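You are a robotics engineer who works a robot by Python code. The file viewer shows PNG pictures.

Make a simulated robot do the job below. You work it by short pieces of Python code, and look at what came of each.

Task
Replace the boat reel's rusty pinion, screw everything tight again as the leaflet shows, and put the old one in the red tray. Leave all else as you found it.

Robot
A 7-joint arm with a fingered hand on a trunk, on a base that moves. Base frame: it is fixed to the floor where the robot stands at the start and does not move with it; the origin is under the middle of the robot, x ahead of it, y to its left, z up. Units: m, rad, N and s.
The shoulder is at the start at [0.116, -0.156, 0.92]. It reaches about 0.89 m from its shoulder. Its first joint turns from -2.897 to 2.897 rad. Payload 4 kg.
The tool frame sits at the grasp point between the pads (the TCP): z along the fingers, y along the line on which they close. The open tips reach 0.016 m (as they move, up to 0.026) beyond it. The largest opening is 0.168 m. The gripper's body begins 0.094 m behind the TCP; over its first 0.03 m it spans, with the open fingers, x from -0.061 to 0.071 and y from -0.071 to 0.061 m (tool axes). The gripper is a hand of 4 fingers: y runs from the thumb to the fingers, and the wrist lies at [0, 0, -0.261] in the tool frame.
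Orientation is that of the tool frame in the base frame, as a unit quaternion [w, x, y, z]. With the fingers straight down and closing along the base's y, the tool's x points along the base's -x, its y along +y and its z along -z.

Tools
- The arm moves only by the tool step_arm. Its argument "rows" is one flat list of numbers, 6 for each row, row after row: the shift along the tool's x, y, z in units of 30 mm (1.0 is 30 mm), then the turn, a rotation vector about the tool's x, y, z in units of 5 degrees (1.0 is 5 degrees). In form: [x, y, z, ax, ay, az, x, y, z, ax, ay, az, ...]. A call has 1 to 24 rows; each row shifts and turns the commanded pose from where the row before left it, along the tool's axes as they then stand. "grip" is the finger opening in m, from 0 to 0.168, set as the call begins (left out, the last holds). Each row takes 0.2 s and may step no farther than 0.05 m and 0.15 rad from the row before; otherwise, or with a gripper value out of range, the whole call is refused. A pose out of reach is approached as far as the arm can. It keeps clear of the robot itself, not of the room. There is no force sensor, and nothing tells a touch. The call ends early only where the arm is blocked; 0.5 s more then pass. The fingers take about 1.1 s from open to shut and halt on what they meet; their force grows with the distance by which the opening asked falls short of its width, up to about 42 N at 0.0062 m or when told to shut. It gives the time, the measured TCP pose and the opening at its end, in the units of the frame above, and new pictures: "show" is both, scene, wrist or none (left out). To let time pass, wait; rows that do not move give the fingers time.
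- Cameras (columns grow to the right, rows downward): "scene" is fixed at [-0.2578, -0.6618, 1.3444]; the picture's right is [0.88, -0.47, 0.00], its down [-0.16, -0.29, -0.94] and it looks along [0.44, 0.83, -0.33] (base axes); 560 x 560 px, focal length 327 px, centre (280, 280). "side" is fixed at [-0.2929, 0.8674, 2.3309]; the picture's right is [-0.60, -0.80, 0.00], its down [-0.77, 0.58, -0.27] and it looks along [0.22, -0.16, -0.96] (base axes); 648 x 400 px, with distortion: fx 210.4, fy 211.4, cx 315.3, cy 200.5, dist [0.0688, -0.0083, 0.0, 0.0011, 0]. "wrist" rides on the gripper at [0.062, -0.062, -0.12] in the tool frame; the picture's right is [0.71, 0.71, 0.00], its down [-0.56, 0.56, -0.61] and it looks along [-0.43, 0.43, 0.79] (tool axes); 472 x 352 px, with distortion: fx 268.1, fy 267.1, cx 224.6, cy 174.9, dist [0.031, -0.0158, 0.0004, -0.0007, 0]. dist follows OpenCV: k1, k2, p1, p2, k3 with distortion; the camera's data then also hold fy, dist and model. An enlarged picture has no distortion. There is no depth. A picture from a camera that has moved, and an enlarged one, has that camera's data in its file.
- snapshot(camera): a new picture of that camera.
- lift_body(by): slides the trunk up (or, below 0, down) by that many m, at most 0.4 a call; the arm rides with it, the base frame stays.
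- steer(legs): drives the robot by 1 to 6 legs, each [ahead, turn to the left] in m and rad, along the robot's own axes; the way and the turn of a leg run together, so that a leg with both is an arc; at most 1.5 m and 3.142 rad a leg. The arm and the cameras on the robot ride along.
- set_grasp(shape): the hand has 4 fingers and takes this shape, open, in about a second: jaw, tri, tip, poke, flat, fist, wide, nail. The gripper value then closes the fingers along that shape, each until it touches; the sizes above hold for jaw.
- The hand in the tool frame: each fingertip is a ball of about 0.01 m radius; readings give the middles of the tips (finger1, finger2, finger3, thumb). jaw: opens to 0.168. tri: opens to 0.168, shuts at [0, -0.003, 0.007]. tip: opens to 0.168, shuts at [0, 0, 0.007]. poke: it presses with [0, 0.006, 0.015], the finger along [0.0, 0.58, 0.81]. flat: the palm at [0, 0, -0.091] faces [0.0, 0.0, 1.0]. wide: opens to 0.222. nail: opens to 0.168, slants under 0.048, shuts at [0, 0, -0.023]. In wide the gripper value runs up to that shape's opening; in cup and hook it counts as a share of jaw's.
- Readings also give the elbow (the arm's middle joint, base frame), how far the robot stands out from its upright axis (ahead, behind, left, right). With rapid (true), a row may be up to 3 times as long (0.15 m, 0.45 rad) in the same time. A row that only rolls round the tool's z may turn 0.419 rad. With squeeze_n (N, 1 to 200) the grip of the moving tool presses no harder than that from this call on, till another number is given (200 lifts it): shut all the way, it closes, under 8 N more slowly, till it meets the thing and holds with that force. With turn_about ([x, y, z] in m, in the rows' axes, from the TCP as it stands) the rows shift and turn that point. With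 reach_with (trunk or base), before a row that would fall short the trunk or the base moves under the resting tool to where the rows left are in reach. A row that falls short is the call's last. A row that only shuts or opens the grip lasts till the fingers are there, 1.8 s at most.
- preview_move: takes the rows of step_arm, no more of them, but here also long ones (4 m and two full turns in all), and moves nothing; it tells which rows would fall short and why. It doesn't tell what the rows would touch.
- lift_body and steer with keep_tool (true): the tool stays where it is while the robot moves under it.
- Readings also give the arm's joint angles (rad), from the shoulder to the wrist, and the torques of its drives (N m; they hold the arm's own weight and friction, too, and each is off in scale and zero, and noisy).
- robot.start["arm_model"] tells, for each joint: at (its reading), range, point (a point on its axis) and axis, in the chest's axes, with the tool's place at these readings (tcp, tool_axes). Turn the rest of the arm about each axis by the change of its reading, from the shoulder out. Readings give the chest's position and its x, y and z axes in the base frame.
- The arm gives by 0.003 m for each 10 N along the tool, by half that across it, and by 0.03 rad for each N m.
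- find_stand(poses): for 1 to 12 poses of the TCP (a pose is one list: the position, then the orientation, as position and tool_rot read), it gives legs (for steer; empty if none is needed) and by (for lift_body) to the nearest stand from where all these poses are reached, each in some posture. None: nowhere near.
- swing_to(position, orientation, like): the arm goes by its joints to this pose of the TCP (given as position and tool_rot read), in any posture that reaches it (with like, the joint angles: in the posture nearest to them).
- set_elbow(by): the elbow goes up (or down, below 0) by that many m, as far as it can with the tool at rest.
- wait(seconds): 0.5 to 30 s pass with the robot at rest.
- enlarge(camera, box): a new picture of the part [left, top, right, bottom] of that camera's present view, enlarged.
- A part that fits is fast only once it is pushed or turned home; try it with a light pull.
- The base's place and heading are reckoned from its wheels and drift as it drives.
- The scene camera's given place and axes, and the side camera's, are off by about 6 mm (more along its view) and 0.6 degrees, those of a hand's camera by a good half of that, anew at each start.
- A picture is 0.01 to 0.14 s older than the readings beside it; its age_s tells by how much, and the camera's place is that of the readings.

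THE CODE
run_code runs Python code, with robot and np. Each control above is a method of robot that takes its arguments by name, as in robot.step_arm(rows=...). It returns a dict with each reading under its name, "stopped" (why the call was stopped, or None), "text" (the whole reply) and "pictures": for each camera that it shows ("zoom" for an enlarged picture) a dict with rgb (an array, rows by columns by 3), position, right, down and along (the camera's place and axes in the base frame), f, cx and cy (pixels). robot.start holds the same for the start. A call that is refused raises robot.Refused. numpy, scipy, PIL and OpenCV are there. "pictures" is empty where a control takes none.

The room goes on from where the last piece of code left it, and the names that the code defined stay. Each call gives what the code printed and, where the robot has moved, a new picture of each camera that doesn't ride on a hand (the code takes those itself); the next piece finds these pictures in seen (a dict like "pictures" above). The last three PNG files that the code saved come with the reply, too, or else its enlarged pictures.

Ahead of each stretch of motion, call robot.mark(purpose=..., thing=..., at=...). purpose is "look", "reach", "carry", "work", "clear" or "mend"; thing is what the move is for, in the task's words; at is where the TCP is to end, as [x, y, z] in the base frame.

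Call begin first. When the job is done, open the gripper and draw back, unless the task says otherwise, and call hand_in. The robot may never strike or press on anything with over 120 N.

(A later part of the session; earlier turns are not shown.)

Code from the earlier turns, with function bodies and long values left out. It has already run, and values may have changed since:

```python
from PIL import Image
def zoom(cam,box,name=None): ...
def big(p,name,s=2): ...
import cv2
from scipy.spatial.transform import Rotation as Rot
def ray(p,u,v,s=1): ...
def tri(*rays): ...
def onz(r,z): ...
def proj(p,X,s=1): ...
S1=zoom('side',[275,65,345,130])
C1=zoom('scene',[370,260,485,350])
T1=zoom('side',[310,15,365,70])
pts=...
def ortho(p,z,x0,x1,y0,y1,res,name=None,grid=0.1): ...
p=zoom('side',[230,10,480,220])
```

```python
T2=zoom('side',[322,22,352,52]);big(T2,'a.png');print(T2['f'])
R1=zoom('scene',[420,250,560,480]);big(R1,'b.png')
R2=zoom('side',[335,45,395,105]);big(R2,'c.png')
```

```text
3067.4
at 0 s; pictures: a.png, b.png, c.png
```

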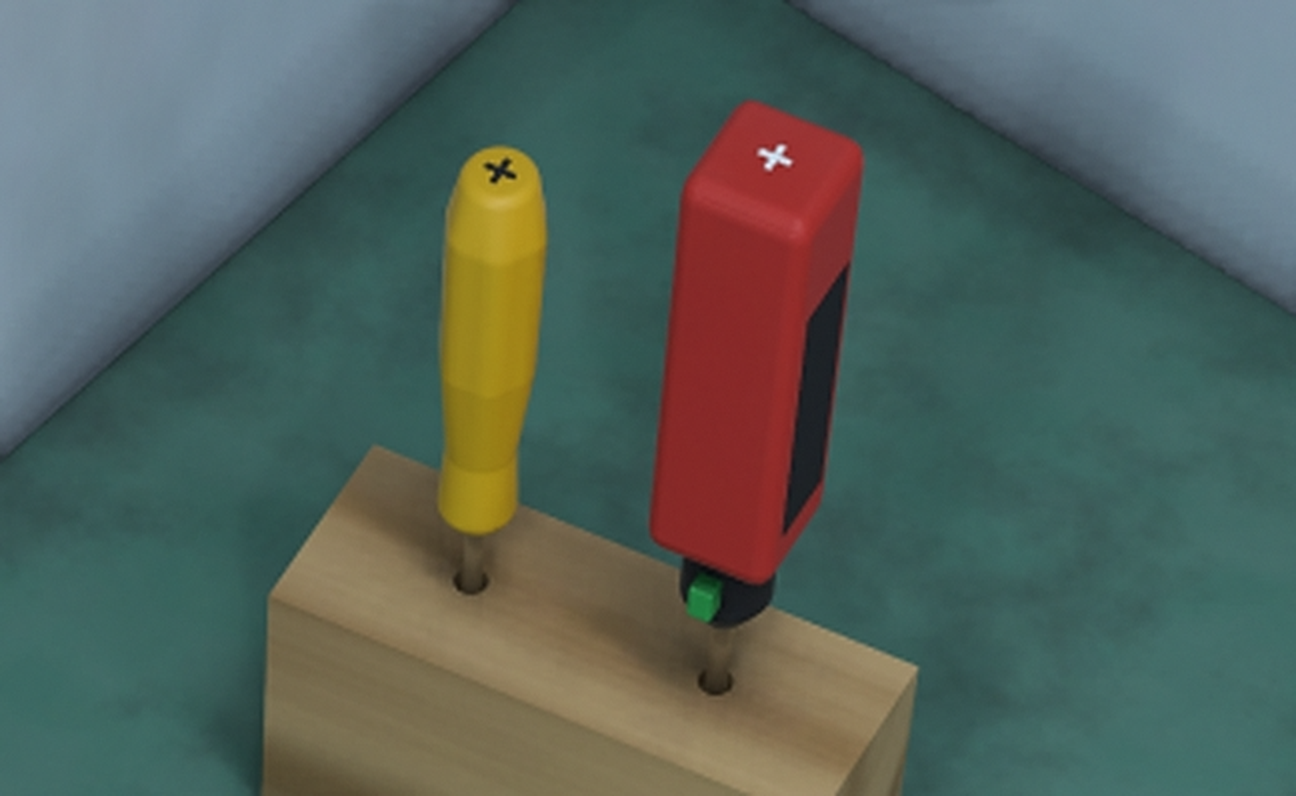

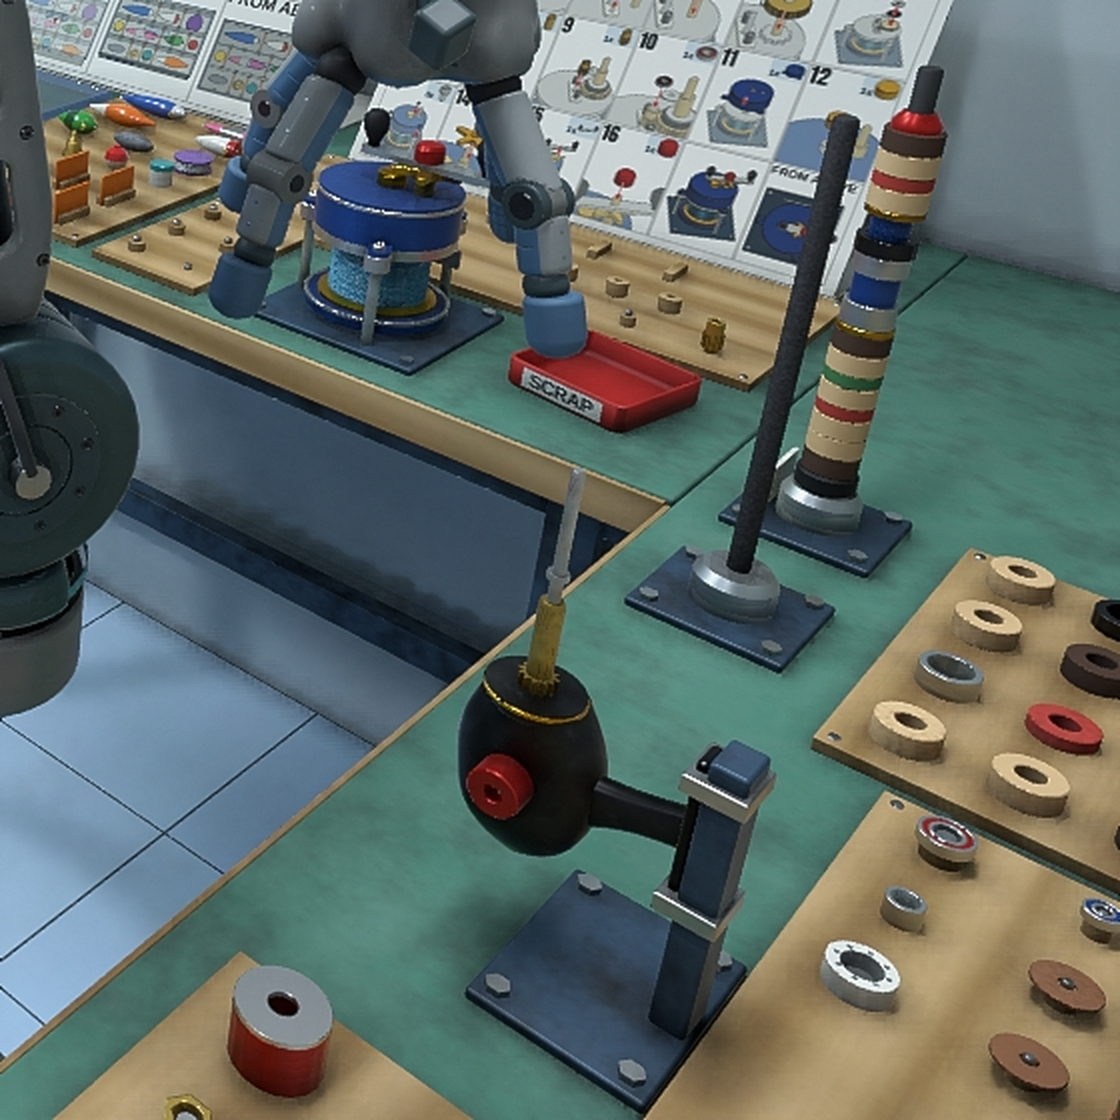

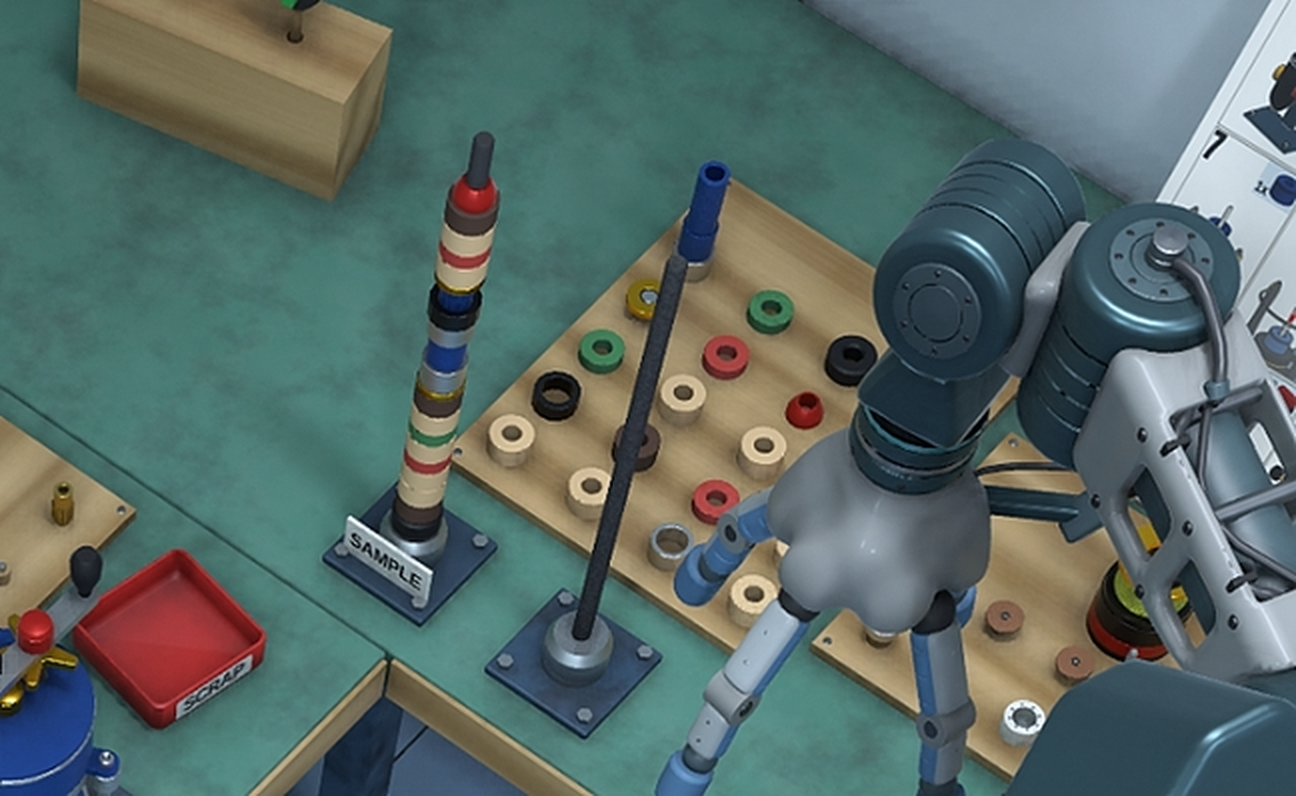

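```python
print('sample top',tri(ray(R1,931,71,2),ray(R2,484,139,2)))
print('rod top',tri(ray(R1,845,119,2),ray(R2,677,262,2)))
print('surf shaft top',onz(ray(R1,500,985,2),0.81),onz(ray(R1,632,1070,2),0.81),onz(ray(R1,590,882,2),0.81))
def onvert(r,xy):
    o,d=r;t=((np.array(xy)-o[:2])@d[:2])/(d[:2]@d[:2]);return o+t*d
b=onz(ray(T1,716,652,2),0.8);print(b,onvert(ray(T1,729,543,2),b[:2]))
b=onz(ray(T1,430,535,2),0.8);t=onvert(ray(T1,433,424,2),b[:2]);print(b,t)
zt=t[2]
for k,uv in {'c1':(270,598),'c2':(375,446),'c3':(918,667),'yh':(471,583),'rh':(715,683)}.items(): print(k,onz(ray(T2,*uv,2),zt))
yh=onz(ray(T2,471,583,2),zt);rh=onz(ray(T2,715,683,2),zt)
print('y top',onvert(ray(T2,500,170,2),yh[:2]),'y bottom',onvert(ray(T2,477,505,2),yh[:2]))
print('r top',onvert(ray(T2,774,157,2),rh[:2]))
def qdown(yaw):
    # tool z down; tool y along base direction (yaw from +y)
    R=Rot.from_euler('z',yaw).as_matrix()@np.diag([-1,1,-1]);q=Rot.from_matrix(R).as_quat();return [q[3],q[0],q[1],q[2]]
P=lambda x,y,z,yaw=0:[x,y,z]+qdown(yaw)
for ps in ([P(0.69,0.08,0.95),P(0.69,0.08,1.05),P(0.88,0,1.05),P(0.85,-0.06,0.83),P(0.95,0.1,0.83),P(0.64,0.066,1.1)],[P(yh[0],yh[1],1.0),P(yh[0],yh[1],1.1)],[P(rh[0],rh[1],1.0),P(rh[0],rh[1],1.1)],[P(yh[0],yh[1],1.0),P(yh[0],yh[1],1.1),P(0.69,0.08,0.95),P(0.69,0.08,1.05),P(0.88,0,1.05),P(0.85,-0.06,0.83)]):
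    r=robot.find_stand(poses=ps);print(r['text'])
```

```text
sample top (array([ 0.6971, -0.2276,  1.0903]), [0.0037869874392417856, 0.003786987439242002])
rod top (array([ 0.5694, -0.2541,  1.0913]), [0.002955085237803085, 0.002955085237803185])
surf shaft top [ 0.2397 -0.3679  0.81  ] [ 0.2505 -0.4179  0.81  ] [ 0.3208 -0.3499  0.81  ]
[ 0.9449 -0.3654  0.8   ] [ 0.9455 -0.3649  0.869 ]
[ 1.1152 -0.2856  0.8   ] [ 1.1156 -0.2851  0.8686]
c1 [ 1.1161 -0.2855  0.8686]
c2 [ 1.1452 -0.3494  0.8686]
c3 [ 0.9737 -0.4282  0.8686]
yh [ 1.0833 -0.339   0.8686]
rh [ 1.0065 -0.3742  0.8686]
y top [ 1.0833 -0.339   0.9936] y bottom [ 1.0832 -0.3391  0.8935]
r top [ 1.0065 -0.3742  1.0266]
legs: [[0.0, 0.197], [0.3824, 0.0], [0.0, -0.197]]
by: 0.1
legs: None
by: None
legs: None
by: None
legs: None
by: None
at 0 s; pictures: scene, side
```

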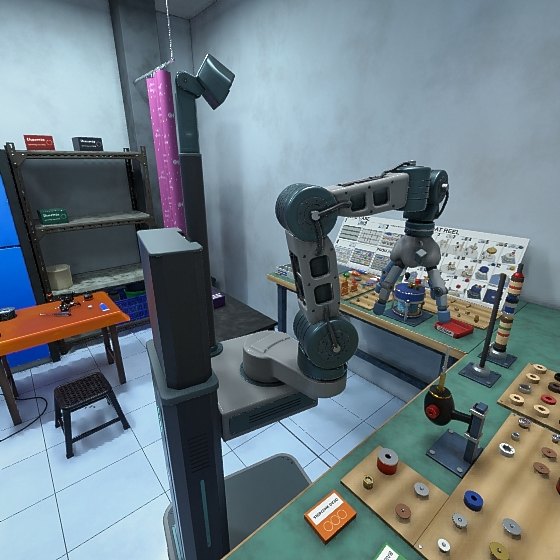

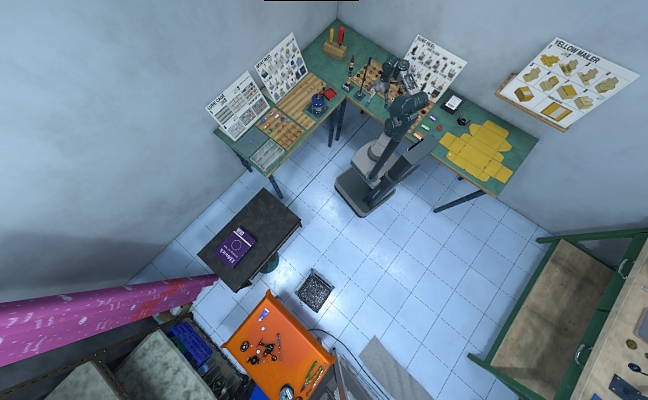

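```python
B1=zoom('scene',[130,310,400,560]);big(B1,'a.png')
B2=zoom('side',[315,100,445,225]);big(B2,'b.png')
def qtilt(az,tilt,roll=0):
    # tool z leaning from straight down toward azimuth az by tilt
    R=Rot.from_euler('z',az).as_matrix()@Rot.from_euler('y',-tilt).as_matrix()@np.diag([-1,1,-1])@Rot.from_euler('z',roll).as_matrix()
    q=Rot.from_matrix(R).as_quat();return [q[3],q[0],q[1],q[2]]
for nm,h in (('y',yh),('r',rh)):
  for t in (0,10,20,30,45,60,90):
    for z in ((0.96,),(0.96,1.04)):
        r=robot.find_stand(poses=[[h[0],h[1],zz]+qtilt(-0.4,np.radians(t)) for zz in z]);print(nm,t,z,r['legs'],r['by'])
```

```text
y 0 (0.96,) None None
y 0 (0.96, 1.04) None None
y 10 (0.96,) [[0.0, -0.197], [0.3824, 0.0], [0.0, 0.197]] 0.1
y 10 (0.96, 1.04) None None
y 20 (0.96,) [[0.0, -0.197], [0.3824, 0.0], [0.0, 0.197]] 0.1
y 20 (0.96, 1.04) [[0.0, -0.197], [0.3824, 0.0], [0.0, 0.197]] 0.1
y 30 (0.96,) [[0.0, -0.197], [0.3824, 0.0], [0.0, 0.197]] 0.1
y 30 (0.96, 1.04) [[0.0, -0.197], [0.3824, 0.0], [0.0, 0.197]] 0.1
y 45 (0.96,) [[0.375, 0.0]] 0.1
y 45 (0.96, 1.04) [[0.375, 0.0]] 0.1
y 60 (0.96,) [[0.3, 0.0]] 0.0
y 60 (0.96, 1.04) [[0.3, 0.0]] 0.1
y 90 (0.96,) [[0.0, -0.321], [0.2372, 0.0], [0.0, 0.321]] 0.0
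y 90 (0.96, 1.04) [[0.0, -0.321], [0.2372, 0.0], [0.0, 0.321]] 0.1
r 0 (0.96,) [[0.0, -0.197], [0.3824, 0.0], [0.0, 0.197]] 0.1
r 0 (0.96, 1.04) None None
r 10 (0.96,) [[0.0, -0.197], [0.3824, 0.0], [0.0, 0.197]] 0.1
r 10 (0.96, 1.04) [[0.0, -0.197], [0.3824, 0.0], [0.0, 0.197]] 0.1
r 20 (0.96,) [[0.375, 0.0]] 0.1
r 20 (0.96, 1.04) [[0.0, -0.197], [0.3824, 0.0], [0.0, 0.197]] 0.1
r 30 (0.96,) [[0.0, -0.244], [0.3092, 0.0], [0.0, 0.244]] 0.1
r 30 (0.96, 1.04) [[0.375, 0.0]] 0.1
r 45 (0.96,) [[0.3, 0.0]] 0.0
r 45 (0.96, 1.04) [[0.3, 0.0]] 0.1
r 60 (0.96,) [[0.225, 0.0]] 0.0
r 60 (0.96, 1.04) [[0.225, 0.0]] 0.1
r 90 (0.96,) [[0.0, -0.464], [0.1677, 0.0], [0.0, 0.464]] 0.0
r 90 (0.96, 1.04) [[0.0, -0.464], [0.1677, 0.0], [0.0, 0.464]] 0.1
at 0 s; pictures: scene, side, a.png, b.png
```

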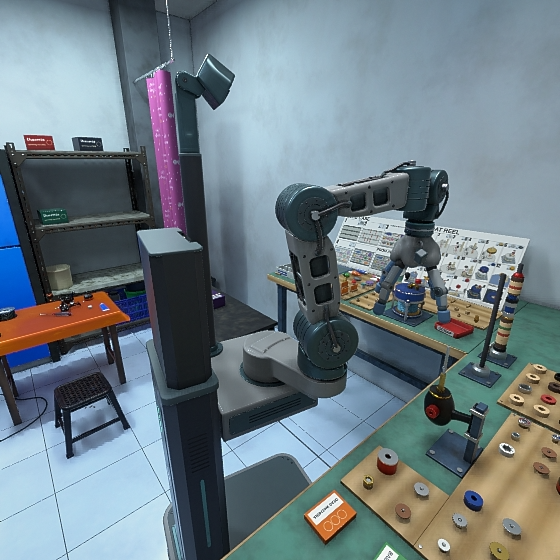

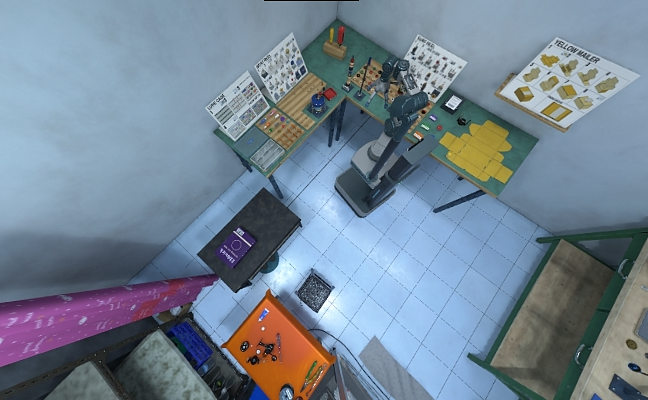

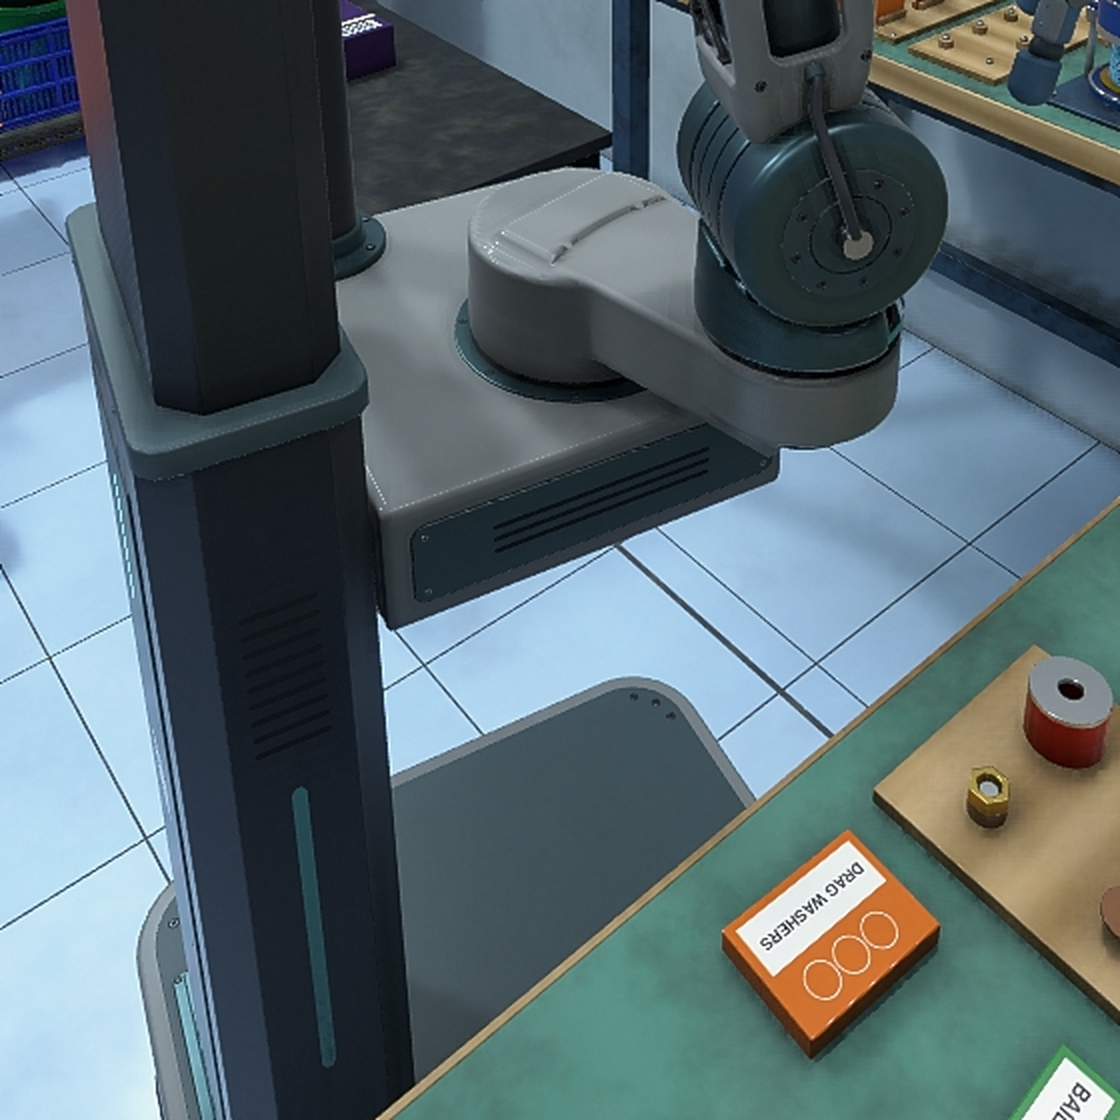

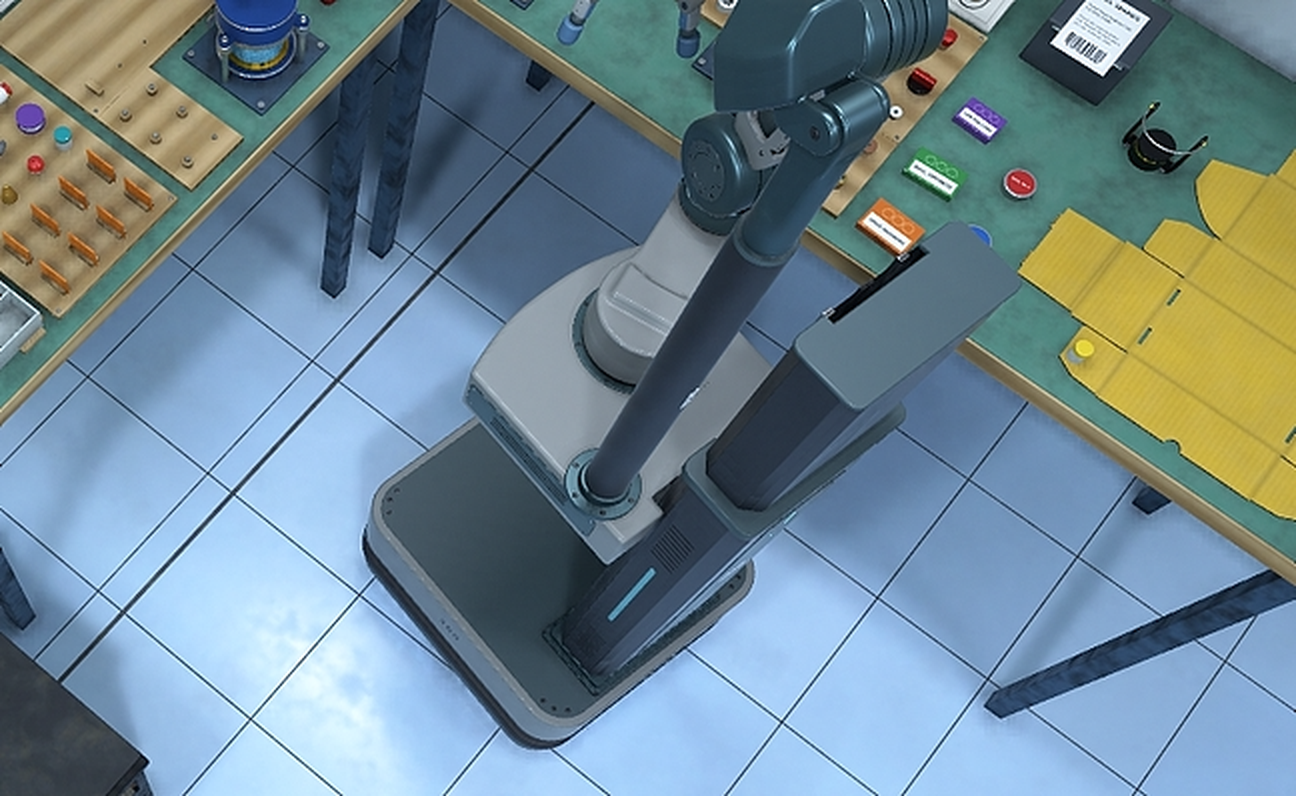

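```python
for z in (0.76,0.78,0.8,0.82):
    print(z,'RR top',onz(ray(B1,385,510,2),z),'LF top',onz(ray(B2,472,375,2),z),'LR top',onz(ray(B2,607,547,2),z),'front',onz(ray(B2,580,268,2),z), 'ring c',onz(ray(B1,575,340,2),z))
for z in (0.18,0.2,0.22,0.25):
    print(z,'base LF',onz(ray(B2,378,490,2),z),onz(ray(B1,635,677,2),z),'left edge',onz(ray(B2,450,618,2),z),onz(ray(B1,480,736,2),z),'front edge',onz(ray(B2,440,440,2),z),onz(ray(B1,730,762,2),z),'rear',onz(ray(B2,650,680,2),z))
for k,uv in {'leg1':(334,297),'leg1L':(322,287),'leg1R':(345,287),'leg2':(381,258),'leg2L':(369,249),'leg2R':(392,249),'leg3':(537,90),'leg4':(1000,716),'leg5':(22,628),'bl':(366,562),'bl2':(440,660),'br':(600,722)}.items(): print(k,onz(ray(B2,*uv,2),0))
```

```text
0.76 RR top [-0.0734 -0.014   0.76  ] LF top [0.16   0.1584 0.76  ] LR top [-0.1173  0.1744  0.76  ] front [ 0.1931 -0.051   0.76  ] ring c [0.1027 0.0854 0.76  ]
0.78 RR top [-0.0798 -0.0361  0.78  ] LF top [0.1542 0.1675 0.78  ] LR top [-0.1195  0.1832  0.78  ] front [ 0.1869 -0.0393  0.78  ] ring c [0.0904 0.0598 0.78  ]
0.8 RR top [-0.0861 -0.0583  0.8   ] LF top [0.1484 0.1765 0.8   ] LR top [-0.1218  0.192   0.8   ] front [ 0.1807 -0.0276  0.8   ] ring c [0.078  0.0343 0.8   ]
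0.82 RR top [-0.0924 -0.0805  0.82  ] LF top [0.1427 0.1855 0.82  ] LR top [-0.124   0.2008  0.82  ] front [ 0.1745 -0.0159  0.82  ] ring c [0.0657 0.0087 0.82  ]
0.18 base LF [0.2583 0.1605 0.18  ] [0.2584 0.2771 0.18  ] left edge [0.01   0.2069 0.18  ] [0.0908 0.2877 0.18  ] front edge [0.266  0.0185 0.18  ] [0.292  0.1477 0.18  ] rear [-0.2675  0.0141  0.18  ]
0.2 base LF [0.2531 0.167  0.2   ] [0.2496 0.2609 0.2   ] left edge [0.0072 0.213  0.2   ] [0.0849 0.2714 0.2   ] front edge [0.2608 0.0264 0.2   ] [0.2825 0.1338 0.2   ] rear [-0.2677  0.022   0.2   ]
0.22 base LF [0.248  0.1736 0.22  ] [0.2407 0.2448 0.22  ] left edge [0.0044 0.2192 0.22  ] [0.0789 0.2551 0.22  ] front edge [0.2556 0.0343 0.22  ] [0.2731 0.1199 0.22  ] rear [-0.268   0.0299  0.22  ]
0.25 base LF [0.2403 0.1835 0.25  ] [0.2274 0.2206 0.25  ] left edge [0.0001 0.2284 0.25  ] [0.0699 0.2307 0.25  ] front edge [0.2478 0.0461 0.25  ] [0.2589 0.0991 0.25  ] rear [-0.2683  0.0418  0.25  ]
leg1 [ 0.6646 -0.0786  0.    ]
leg1L [ 0.6953 -0.0735  0.    ]
leg1R [ 0.6687 -0.1087  0.    ]
leg2 [ 0.6761 -0.203   0.    ]
leg2L [ 0.7054 -0.1967  0.    ]
leg2R [ 0.6786 -0.2322  0.    ]
leg3 [ 0.7845 -0.6902  0.    ]
leg4 [-0.6832 -0.5031  0.    ]
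leg5 [0.4807 0.7724 0.    ]
bl [0.2084 0.2057 0.    ]
bl2 [-0.014   0.2151  0.    ]
br [-0.2693  0.0629  0.    ]
at 0 s; pictures: none, as the robot has not moved
```

```python
AM=robot.start['arm_model']
q0=np.array(AM['at']);JP=np.array(AM['point']);JA=np.array(AM['axis']);JA/=np.linalg.norm(JA,axis=1)[:,None];JR=np.array(AM['range'])
def fk(q,chest=(0,0,1.0),head=0):
    R=Rot.from_euler('z',head).as_matrix();t=np.array(chest,float);pts=[];Rs=[]
    for i in range(7):
        pts.append(R@JP[i]+t)
        Ri=Rot.from_rotvec(JA[i]*(q[i]-q0[i])).as_matrix()
        t=t+R@(JP[i]-Ri@JP[i]);R=R@Ri;Rs.append(R)
    return R@np.array(AM['tcp'])+t,R@np.array(AM['tool_axes']).T,np.array(pts),Rs
from scipy.optimize import least_squares,minimize
print(fk(np.zeros(7))[:3])
for q4 in (0.035,0.1,0.2,0.3,0.4,0.5,0.7,1.0,2.565):
    q=np.zeros(7);q[3]=q4;P_=fk(q)[2];print(q4,np.linalg.norm(P_[5]-P_[2]))
for z in (1.0,):
    print('drum face',onz(ray(B1,845,230,2),z),onz(ray(B1,946,215,2),z),onz(ray(B1,742,240,2),z))
print('plat bottom',onvert(ray(B1,390,628,2),[-0.097,-0.097]))
for uv in ((897,400),(820,447),(700,290)):
    o,d=ray(B1,*uv,2);c=np.array([0.1163,-0.1561]);x=onvert((o,d),c);print(uv,x,np.linalg.norm(x[:2]-c))
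for z in (0.9,0.95,1.0,1.05): print(z,'col',onz(ray(B1,140,462,2),z),onz(ray(B1,366,400,2),z),onz(ray(B1,68,220,2),z),'|',onz(ray(B2,740,530,2),z),onz(ray(B2,905,415,2),z),onz(ray(B2,685,468,2),z))
for z in (1.2,1.3,1.35,1.4): print(z,'coltop',onz(ray(B2,857,408,2),z),onz(ray(B2,1022,285,2),z),onz(ray(B2,795,342,2),z),onz(ray(robot.start['pictures']['scene'],152,255),z))
```

```text
(array([0.2259, 0.0001, 1.8095]), array([[ 0.0001, -1.    , -0.    ],
       [ 1.    ,  0.0001,  0.0001],
       [-0.0001, -0.    ,  1.    ]]), array([[ 0.06  ,  0.    ,  0.8403],
       [ 0.2259,  0.    ,  0.9203],
       [ 0.2259,  0.    ,  1.0001],
       [ 0.2619, -0.    ,  1.2623],
       [ 0.226 ,  0.    ,  1.4738],
       [ 0.226 ,  0.    ,  1.5487],
       [ 0.226 ,  0.    ,  1.6187]]))
0.035 0.5497718531289854
0.1 0.5515080638830463
0.2 0.5530434769244592
0.3 0.553199166043971
0.4 0.5519747399043886
0.5 0.5493732762669333
0.7 0.540068841680057
1.0 0.516059370408441
2.565 0.22613784124200872
drum face [ 0.1099 -0.2032  1.    ] [ 0.1627 -0.2152  1.    ] [ 0.0607 -0.1873  1.    ]
plat bottom [-0.0989 -0.0965  0.7559]
(897, 400) [ 0.1593 -0.1944  0.8772] 0.05758628491880279
(820, 447) [ 0.1306 -0.1673  0.838 ] 0.018169139047824013
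(700, 290) [ 0.0736 -0.1295  0.9348] 0.050253196435856906
0.9 col [-0.2107 -0.083   0.9   ] [-0.1006 -0.0892  0.9   ] [-0.2114  0.1727  0.9   ] | [-0.2073  0.1043  0.9   ] [-0.2178 -0.1419  0.9   ] [-0.1147  0.1031  0.9   ]
0.95 col [-0.216  -0.1481  0.95  ] [-0.1183 -0.1536  0.95  ] [-0.2167  0.0788  0.95  ] | [-0.2103  0.1309  0.95  ] [-0.2204 -0.1066  0.95  ] [-0.121   0.1298  0.95  ]
1.0 col [-0.2213 -0.2132  1.    ] [-0.136  -0.2181  1.    ] [-0.2219 -0.0151  1.    ] | [-0.2133  0.1576  1.    ] [-0.2231 -0.0713  1.    ] [-0.1272  0.1565  1.    ]
1.05 col [-0.2266 -0.2784  1.05  ] [-0.1537 -0.2825  1.05  ] [-0.2271 -0.109   1.05  ] | [-0.2163  0.1843  1.05  ] [-0.2257 -0.0361  1.05  ] [-0.1334  0.1832  1.05  ]
1.2 coltop [-0.2024  0.0996  1.2   ] [-0.2045 -0.1105  1.2   ] [-0.1201  0.0987  1.2   ] [-0.1964 -0.0895  1.2   ]
1.3 coltop [-0.2104  0.1675  1.3   ] [-0.2123 -0.0241  1.3   ] [-0.1354  0.1667  1.3   ] [-0.2389 -0.4858  1.3   ]
1.35 coltop [-0.2144  0.2014  1.35  ] [-0.2162  0.0192  1.35  ] [-0.143   0.2007  1.35  ] [-0.2602 -0.684   1.35  ]
1.4 coltop [-0.2184  0.2354  1.4   ] [-0.2201  0.0624  1.4   ] [-0.1507  0.2346  1.4   ] [-0.2815 -0.8821  1.4   ]
at 0 s; pictures: none, as the robot has not moved
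```

```python
import pickle,time
def q2R(q): return Rot.from_quat([q[1],q[2],q[3],q[0]]).as_matrix()
def R2q(R):
    q=Rot.from_matrix(R).as_quat();return [float(q[3]),float(q[0]),float(q[1]),float(q[2])]
def Rd(yawdeg): return Rot.from_euler('z',yawdeg,degrees=True).as_matrix()@np.diag([-1.,1,-1])
def yaw_of(R): return float(np.degrees(np.arctan2(-R[0,1],R[1,1])))
class St: pass
st=St();st.r=robot.start;st.p=np.array(robot.start['position']);st.R=q2R(robot.start['tool_rot']);st.log=[];st.W=[];st.stand=0
def note(r,sync=False,quiet=False):
    if 'position' in r:
        st.r=r
        if sync: st.p=np.array(r['position']);st.R=q2R(r['tool_rot'])
        st.log.append(({k:v for k,v in r.items() if k not in('pictures','text')},st.p.copy(),st.R.copy()))
        if not quiet: status()
    if r.get('stopped'): print('STOPPED:',r['stopped'])
    return r
def status():
    r=st.r;p=np.array(r['position']);R=q2R(r['tool_rot'])
    print('t%.1f p'%r['clock'],p,'err mm',np.round((p-st.p)*1000,1),'yaw %.1f'%yaw_of(R),'rerr deg',np.round(np.degrees(Rot.from_matrix(R@st.R.T).as_rotvec()),2),'grip',r['grip_width'],'\n   q',r['joint angles'],'tau',r['joint torques'],'chest',r['chest position'])
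def ik(p,R,qs,chest,head,w=1e-3):
    def f(q):
        a,b,_,_=fk(q,chest,head);return np.r_[a-p,0.3*Rot.from_matrix(b@R.T).as_rotvec(),w*(q-qs)]
    s=least_squares(f,np.clip(qs,JR[:,0]+1e-3,JR[:,1]-1e-3),bounds=(JR[:,0],JR[:,1]));return s.x,np.linalg.norm(s.fun[:6])
for j1 in (-1.0,-1.3,-1.6):
    q,e=ik(np.array([0.39,0.215,1.10]),Rd(-33),np.array([j1,1.2,0,1.6,0,1.5,-0.6]),(0,0,1.106),0);print(q,e,fk(q,(0,0,1.106))[2][[1,3]])
print(robot.preview_move(rows=[0,0,0,0,0,1])['text'])
```

```text
[-1.293   1.1007 -0.1312  1.8614 -0.0002  1.4114 -0.8023] 4.208545964962639e-06 [[0.1055 0.1596 1.0263]
 [0.1069 0.1598 1.3708]]
[-1.3968  1.2274 -0.0715  1.7998 -0.0002  1.4133 -0.8252] 3.476032752297573e-06 [[0.0887 0.1634 1.0263]
 [0.1057 0.1663 1.3702]]
[-1.5042  1.3506 -0.0066  1.7292 -0.0002  1.4191 -0.841 ] 2.9010839041216904e-06 [[0.071  0.1656 1.0263]
 [0.1049 0.1708 1.3686]]
every row is in reach
fingertips at the last pose, as now bent (base frame): [[0.253, -0.165, 1.028], [0.354, -0.08, 1.028], [0.439, -0.181, 1.028], [0.338, -0.266, 1.028]]
at 0 s; pictures: scene, side
```

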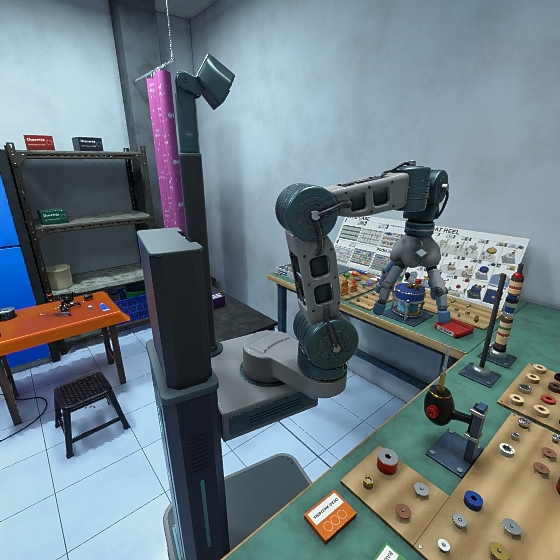

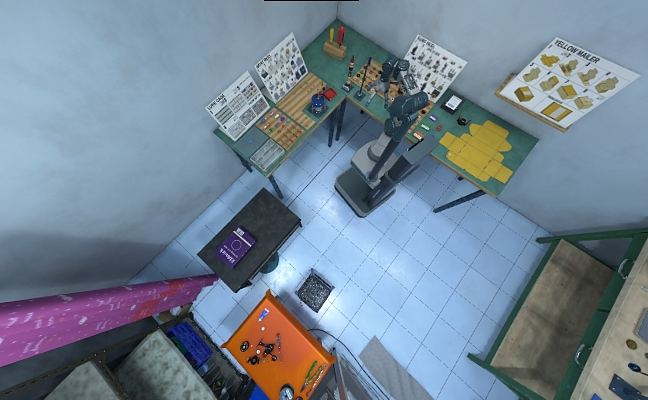

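```python
REF={'reel':zoom('scene',[380,272,440,332]),'side':zoom('side',[303,85,337,119]),'board':S1,'tools':T2}
robot.mark(purpose='reach',thing="boat reel's red handle nut",at=[0.672,0.078,1.10])
note(robot.lift_body(by=0.105),sync=True)
note(robot.swing_to(position=[0.39,0.215,1.10],orientation=R2q(Rd(-33)),like=[-1.293,1.10,-0.131,1.861,0,1.411,-0.80]),sync=True)
L1=zoom('scene',[405,215,535,315]);big(L1,'a.png')
```

```text
t1.8 p [ 0.3469 -0.1733  1.1391] err mm [0. 0. 0.] yaw 0.0 rerr deg [0. 0. 0.] grip 0.1679 
   q [1.234, -1.009, -0.318, 1.885, -0.51, 1.573, -1.286] tau [1.13, -0.56, -4.54, -7.32, -0.06, 0.0, 0.07] chest [0.0004, 0.0007, 1.1037]
t6.2 p [0.3902 0.2146 1.1013] err mm [0. 0. 0.] yaw -32.9 rerr deg [0. 0. 0.] grip 0.1679 
   q [-1.246, 1.042, -0.155, 1.88, 0.0, 1.419, -0.791] tau [0.85, -0.28, -7.4, -7.04, -0.08, 0.08, 0.03] chest [0.0012, -0.0003, 1.1043]
at 6 s; pictures: scene, side, a.png
```

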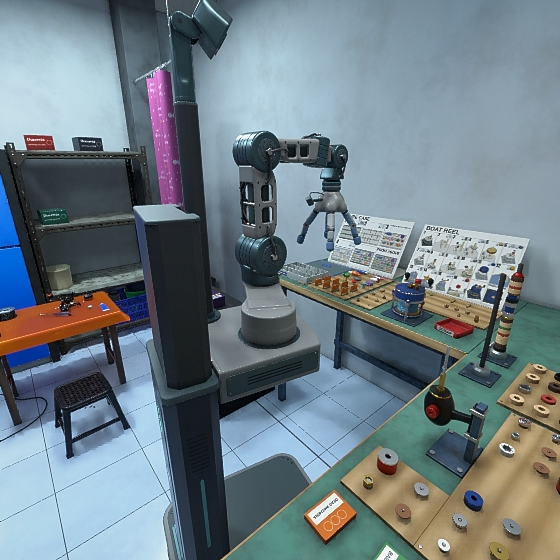

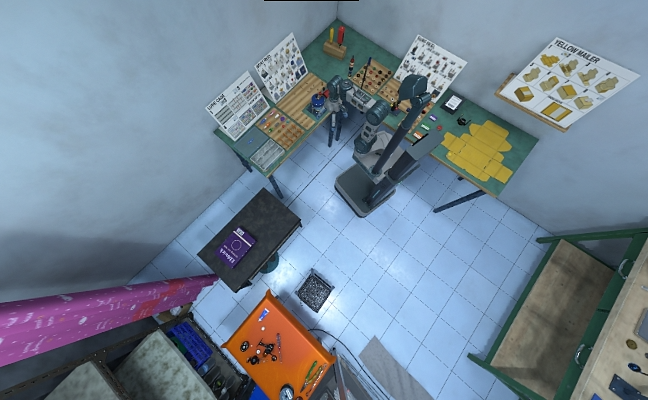

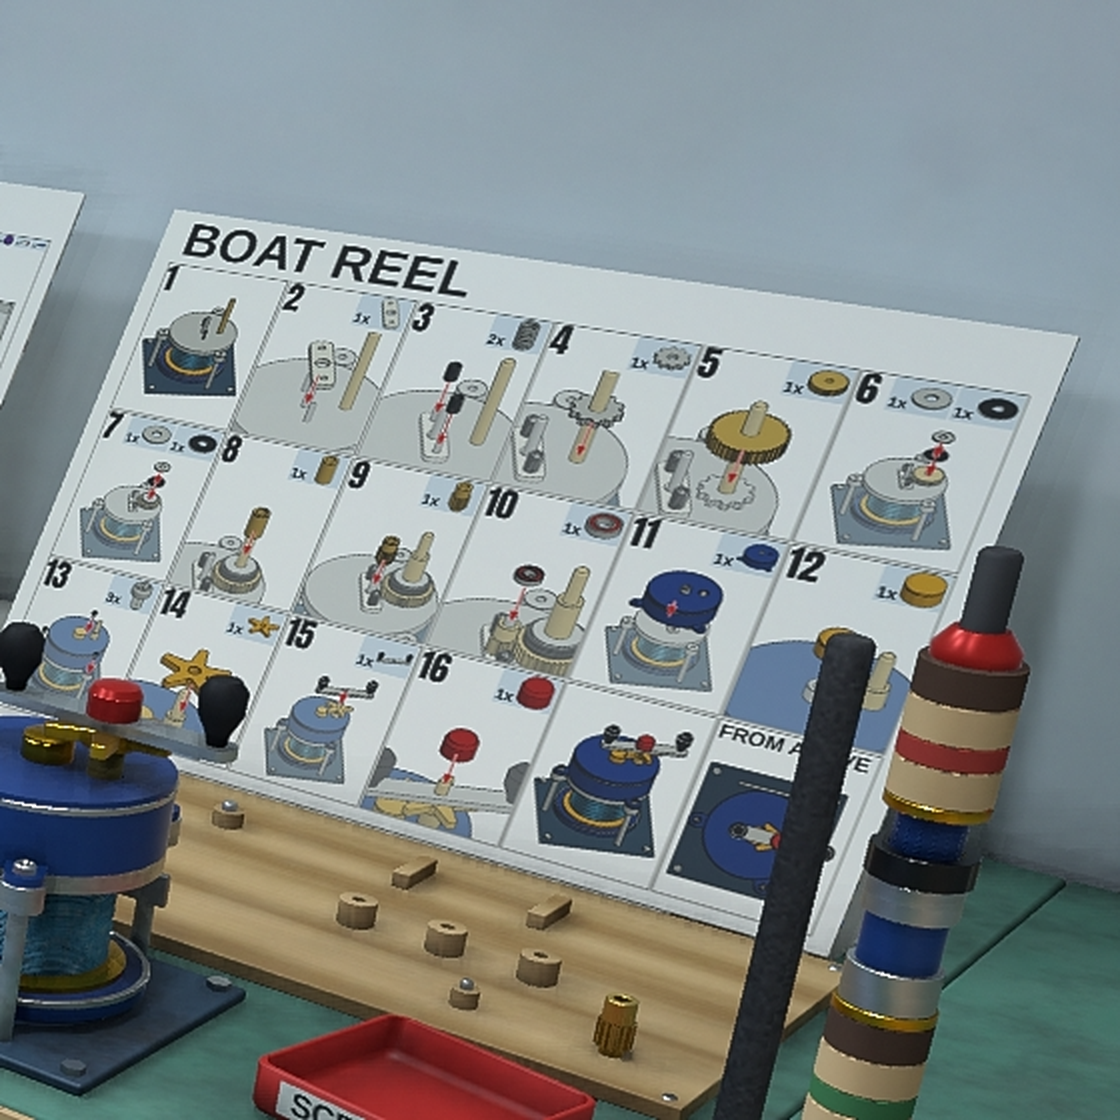

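```python
REF['reel2']=zoom('scene',[385,272,445,332]);REF['pegs']=zoom('scene',[435,290,495,350]);REF['pegsL']=zoom('scene',[350,270,410,330])
REF['l1']=zoom('scene',[410,255,460,305]);big(REF['l1'],'b.png')
note(robot.steer(legs=[[0,-0.21],[0.25,0]]),sync=True);print(st.r['robot x, y, heading'],st.r['stands out'])
st.stand=1
def wpic(name=None,s=2,box=None):
    if box is None: p=robot.snapshot(camera='wrist')['pictures']['wrist']
    else: p=robot.enlarge(camera='wrist',box=list(box))['pictures']['zoom']
    p=dict(p);p['tp']=np.array(st.r['position']);p['tR']=q2R(st.r['tool_rot']);p['cp']=st.p.copy();p['cR']=st.R.copy();p['stand']=st.stand;p['q']=st.r['joint angles'];p['id']=len(st.W);p['box']=box
    st.W.append(p)
    if name: big(p,name,s)
    return p
w=wpic('a.png',2.5)
```

```text
t8.9 p [0.6713 0.0799 1.1003] err mm [0. 0. 0.] yaw -44.7 rerr deg [0. 0. 0.] grip 0.1679 
   q [-1.244, 1.038, -0.155, 1.88, 0.0, 1.419, -0.791] tau [0.43, 0.21, -6.82, -6.69, 0.1, -0.1, -0.02] chest [0.2454, -0.0521, 1.105]
[0.2497, -0.0541, -0.208] [0.482, 0.26, 0.309, 0.267]
at 9 s; pictures: scene, side, b.png, a.png
```

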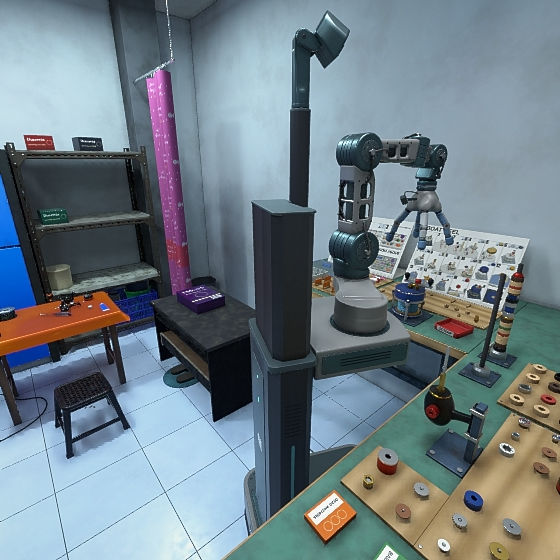

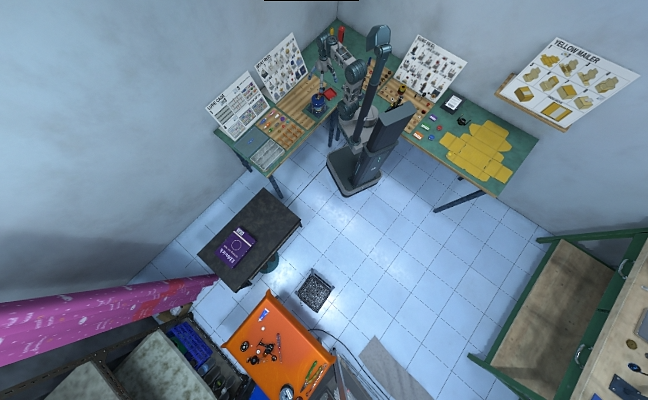

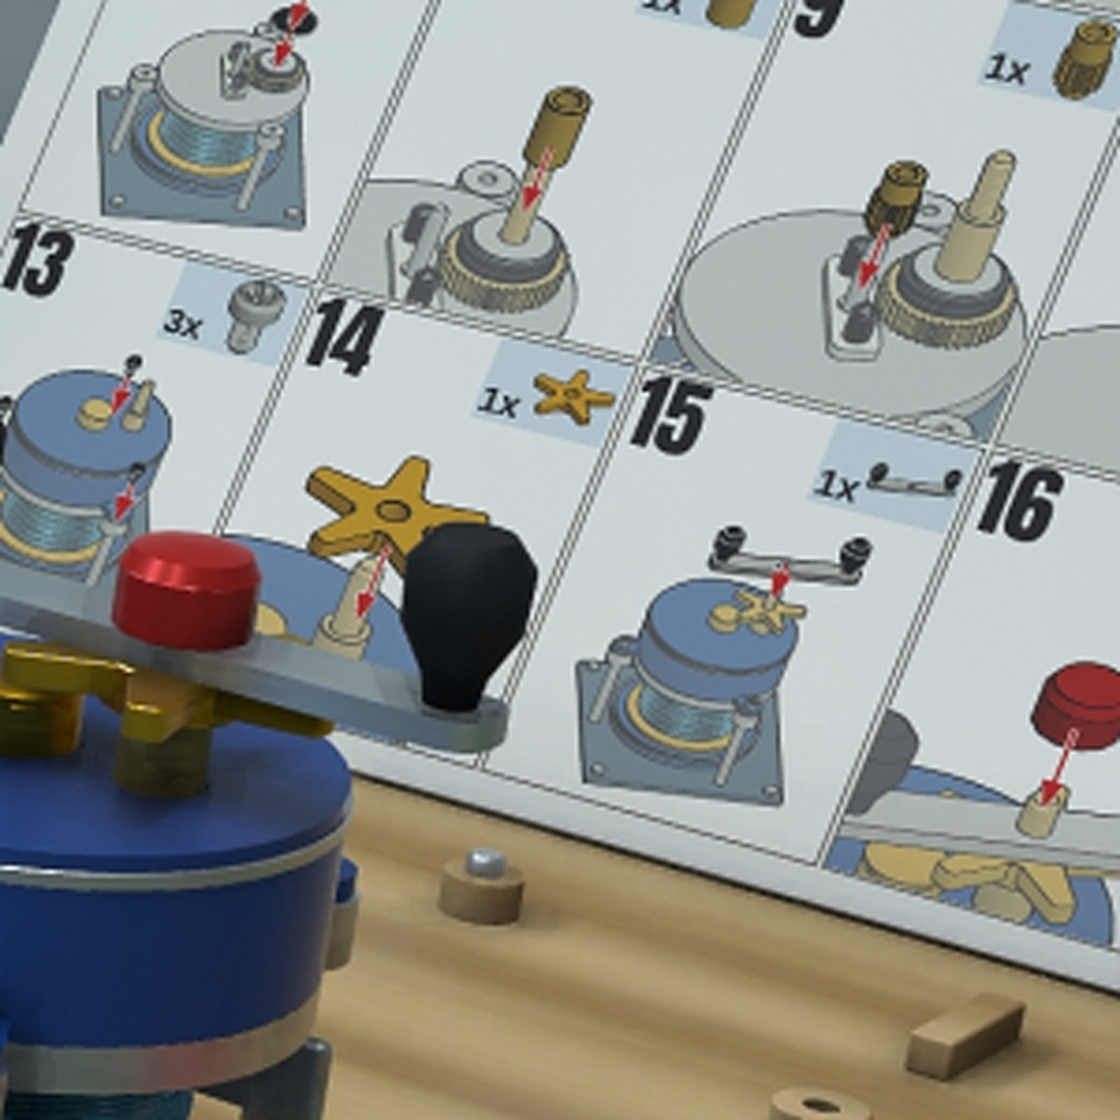

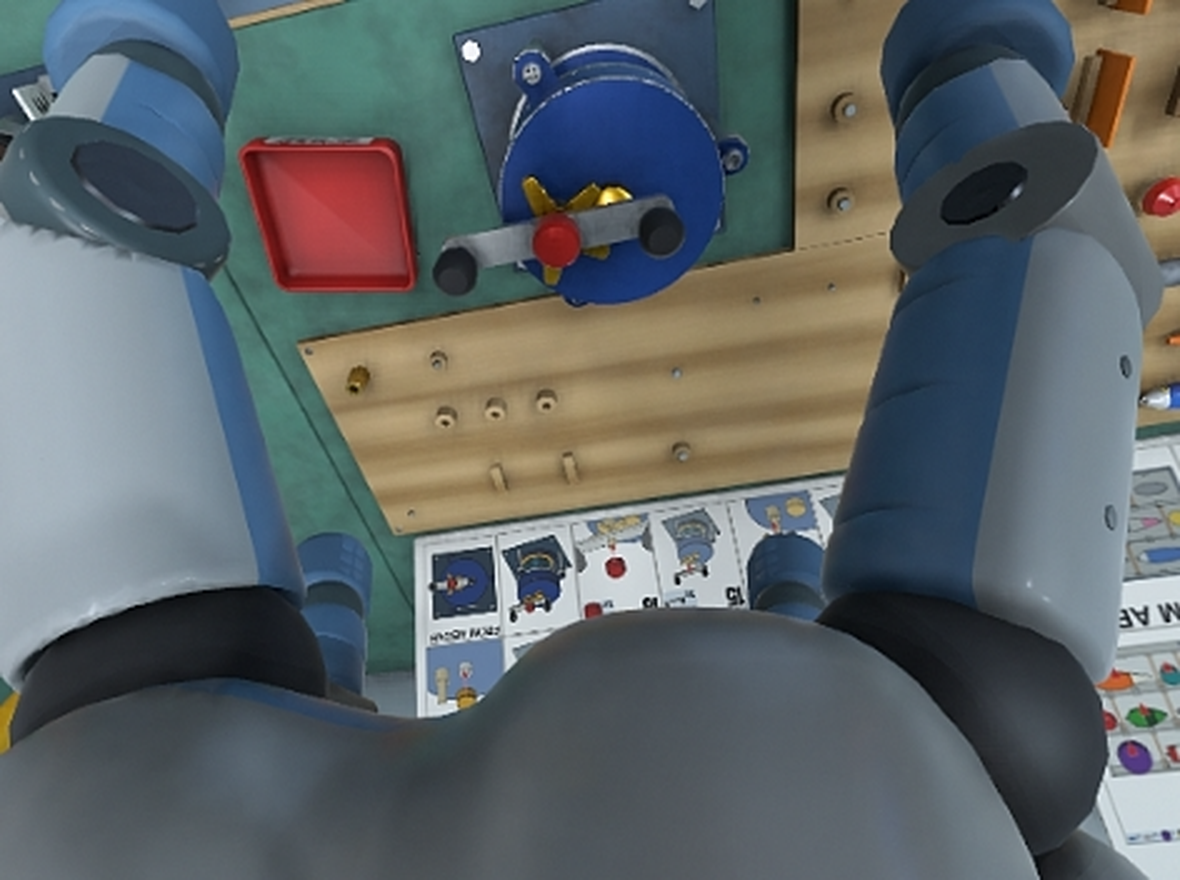

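```python
def he(p):
    Rc=np.stack([p['right'],p['down'],p['along']],1)
    return p['tR'].T@(p['position']-p['tp']),p['tR'].T@Rc
print(he(w))
w1=wpic('a.png',2.5,[165,0,325,120]);w2=wpic('b.png',2.5,[115,120,295,225]);w3=wpic('c.png',2.5,[160,195,260,270])
print(he(w1),{k:v for k,v in w1.items() if k in('f','cx','cy','fy')})
```

```text
(array([ 0.0612, -0.0635, -0.12  ]), array([[ 0.7077, -0.5574, -0.4342],
       [ 0.7065,  0.5563,  0.4375],
       [-0.0023, -0.6165,  0.7875]]))
(array([ 0.0612, -0.0635, -0.12  ]), array([[ 0.7077, -0.5574, -0.4342],
       [ 0.7065,  0.5563,  0.4375],
       [-0.0023, -0.6165,  0.7875]])) {'f': 789.8, 'cx': 176.2, 'cy': 512.3}
at 9 s; pictures: a.png, b.png, c.png
```

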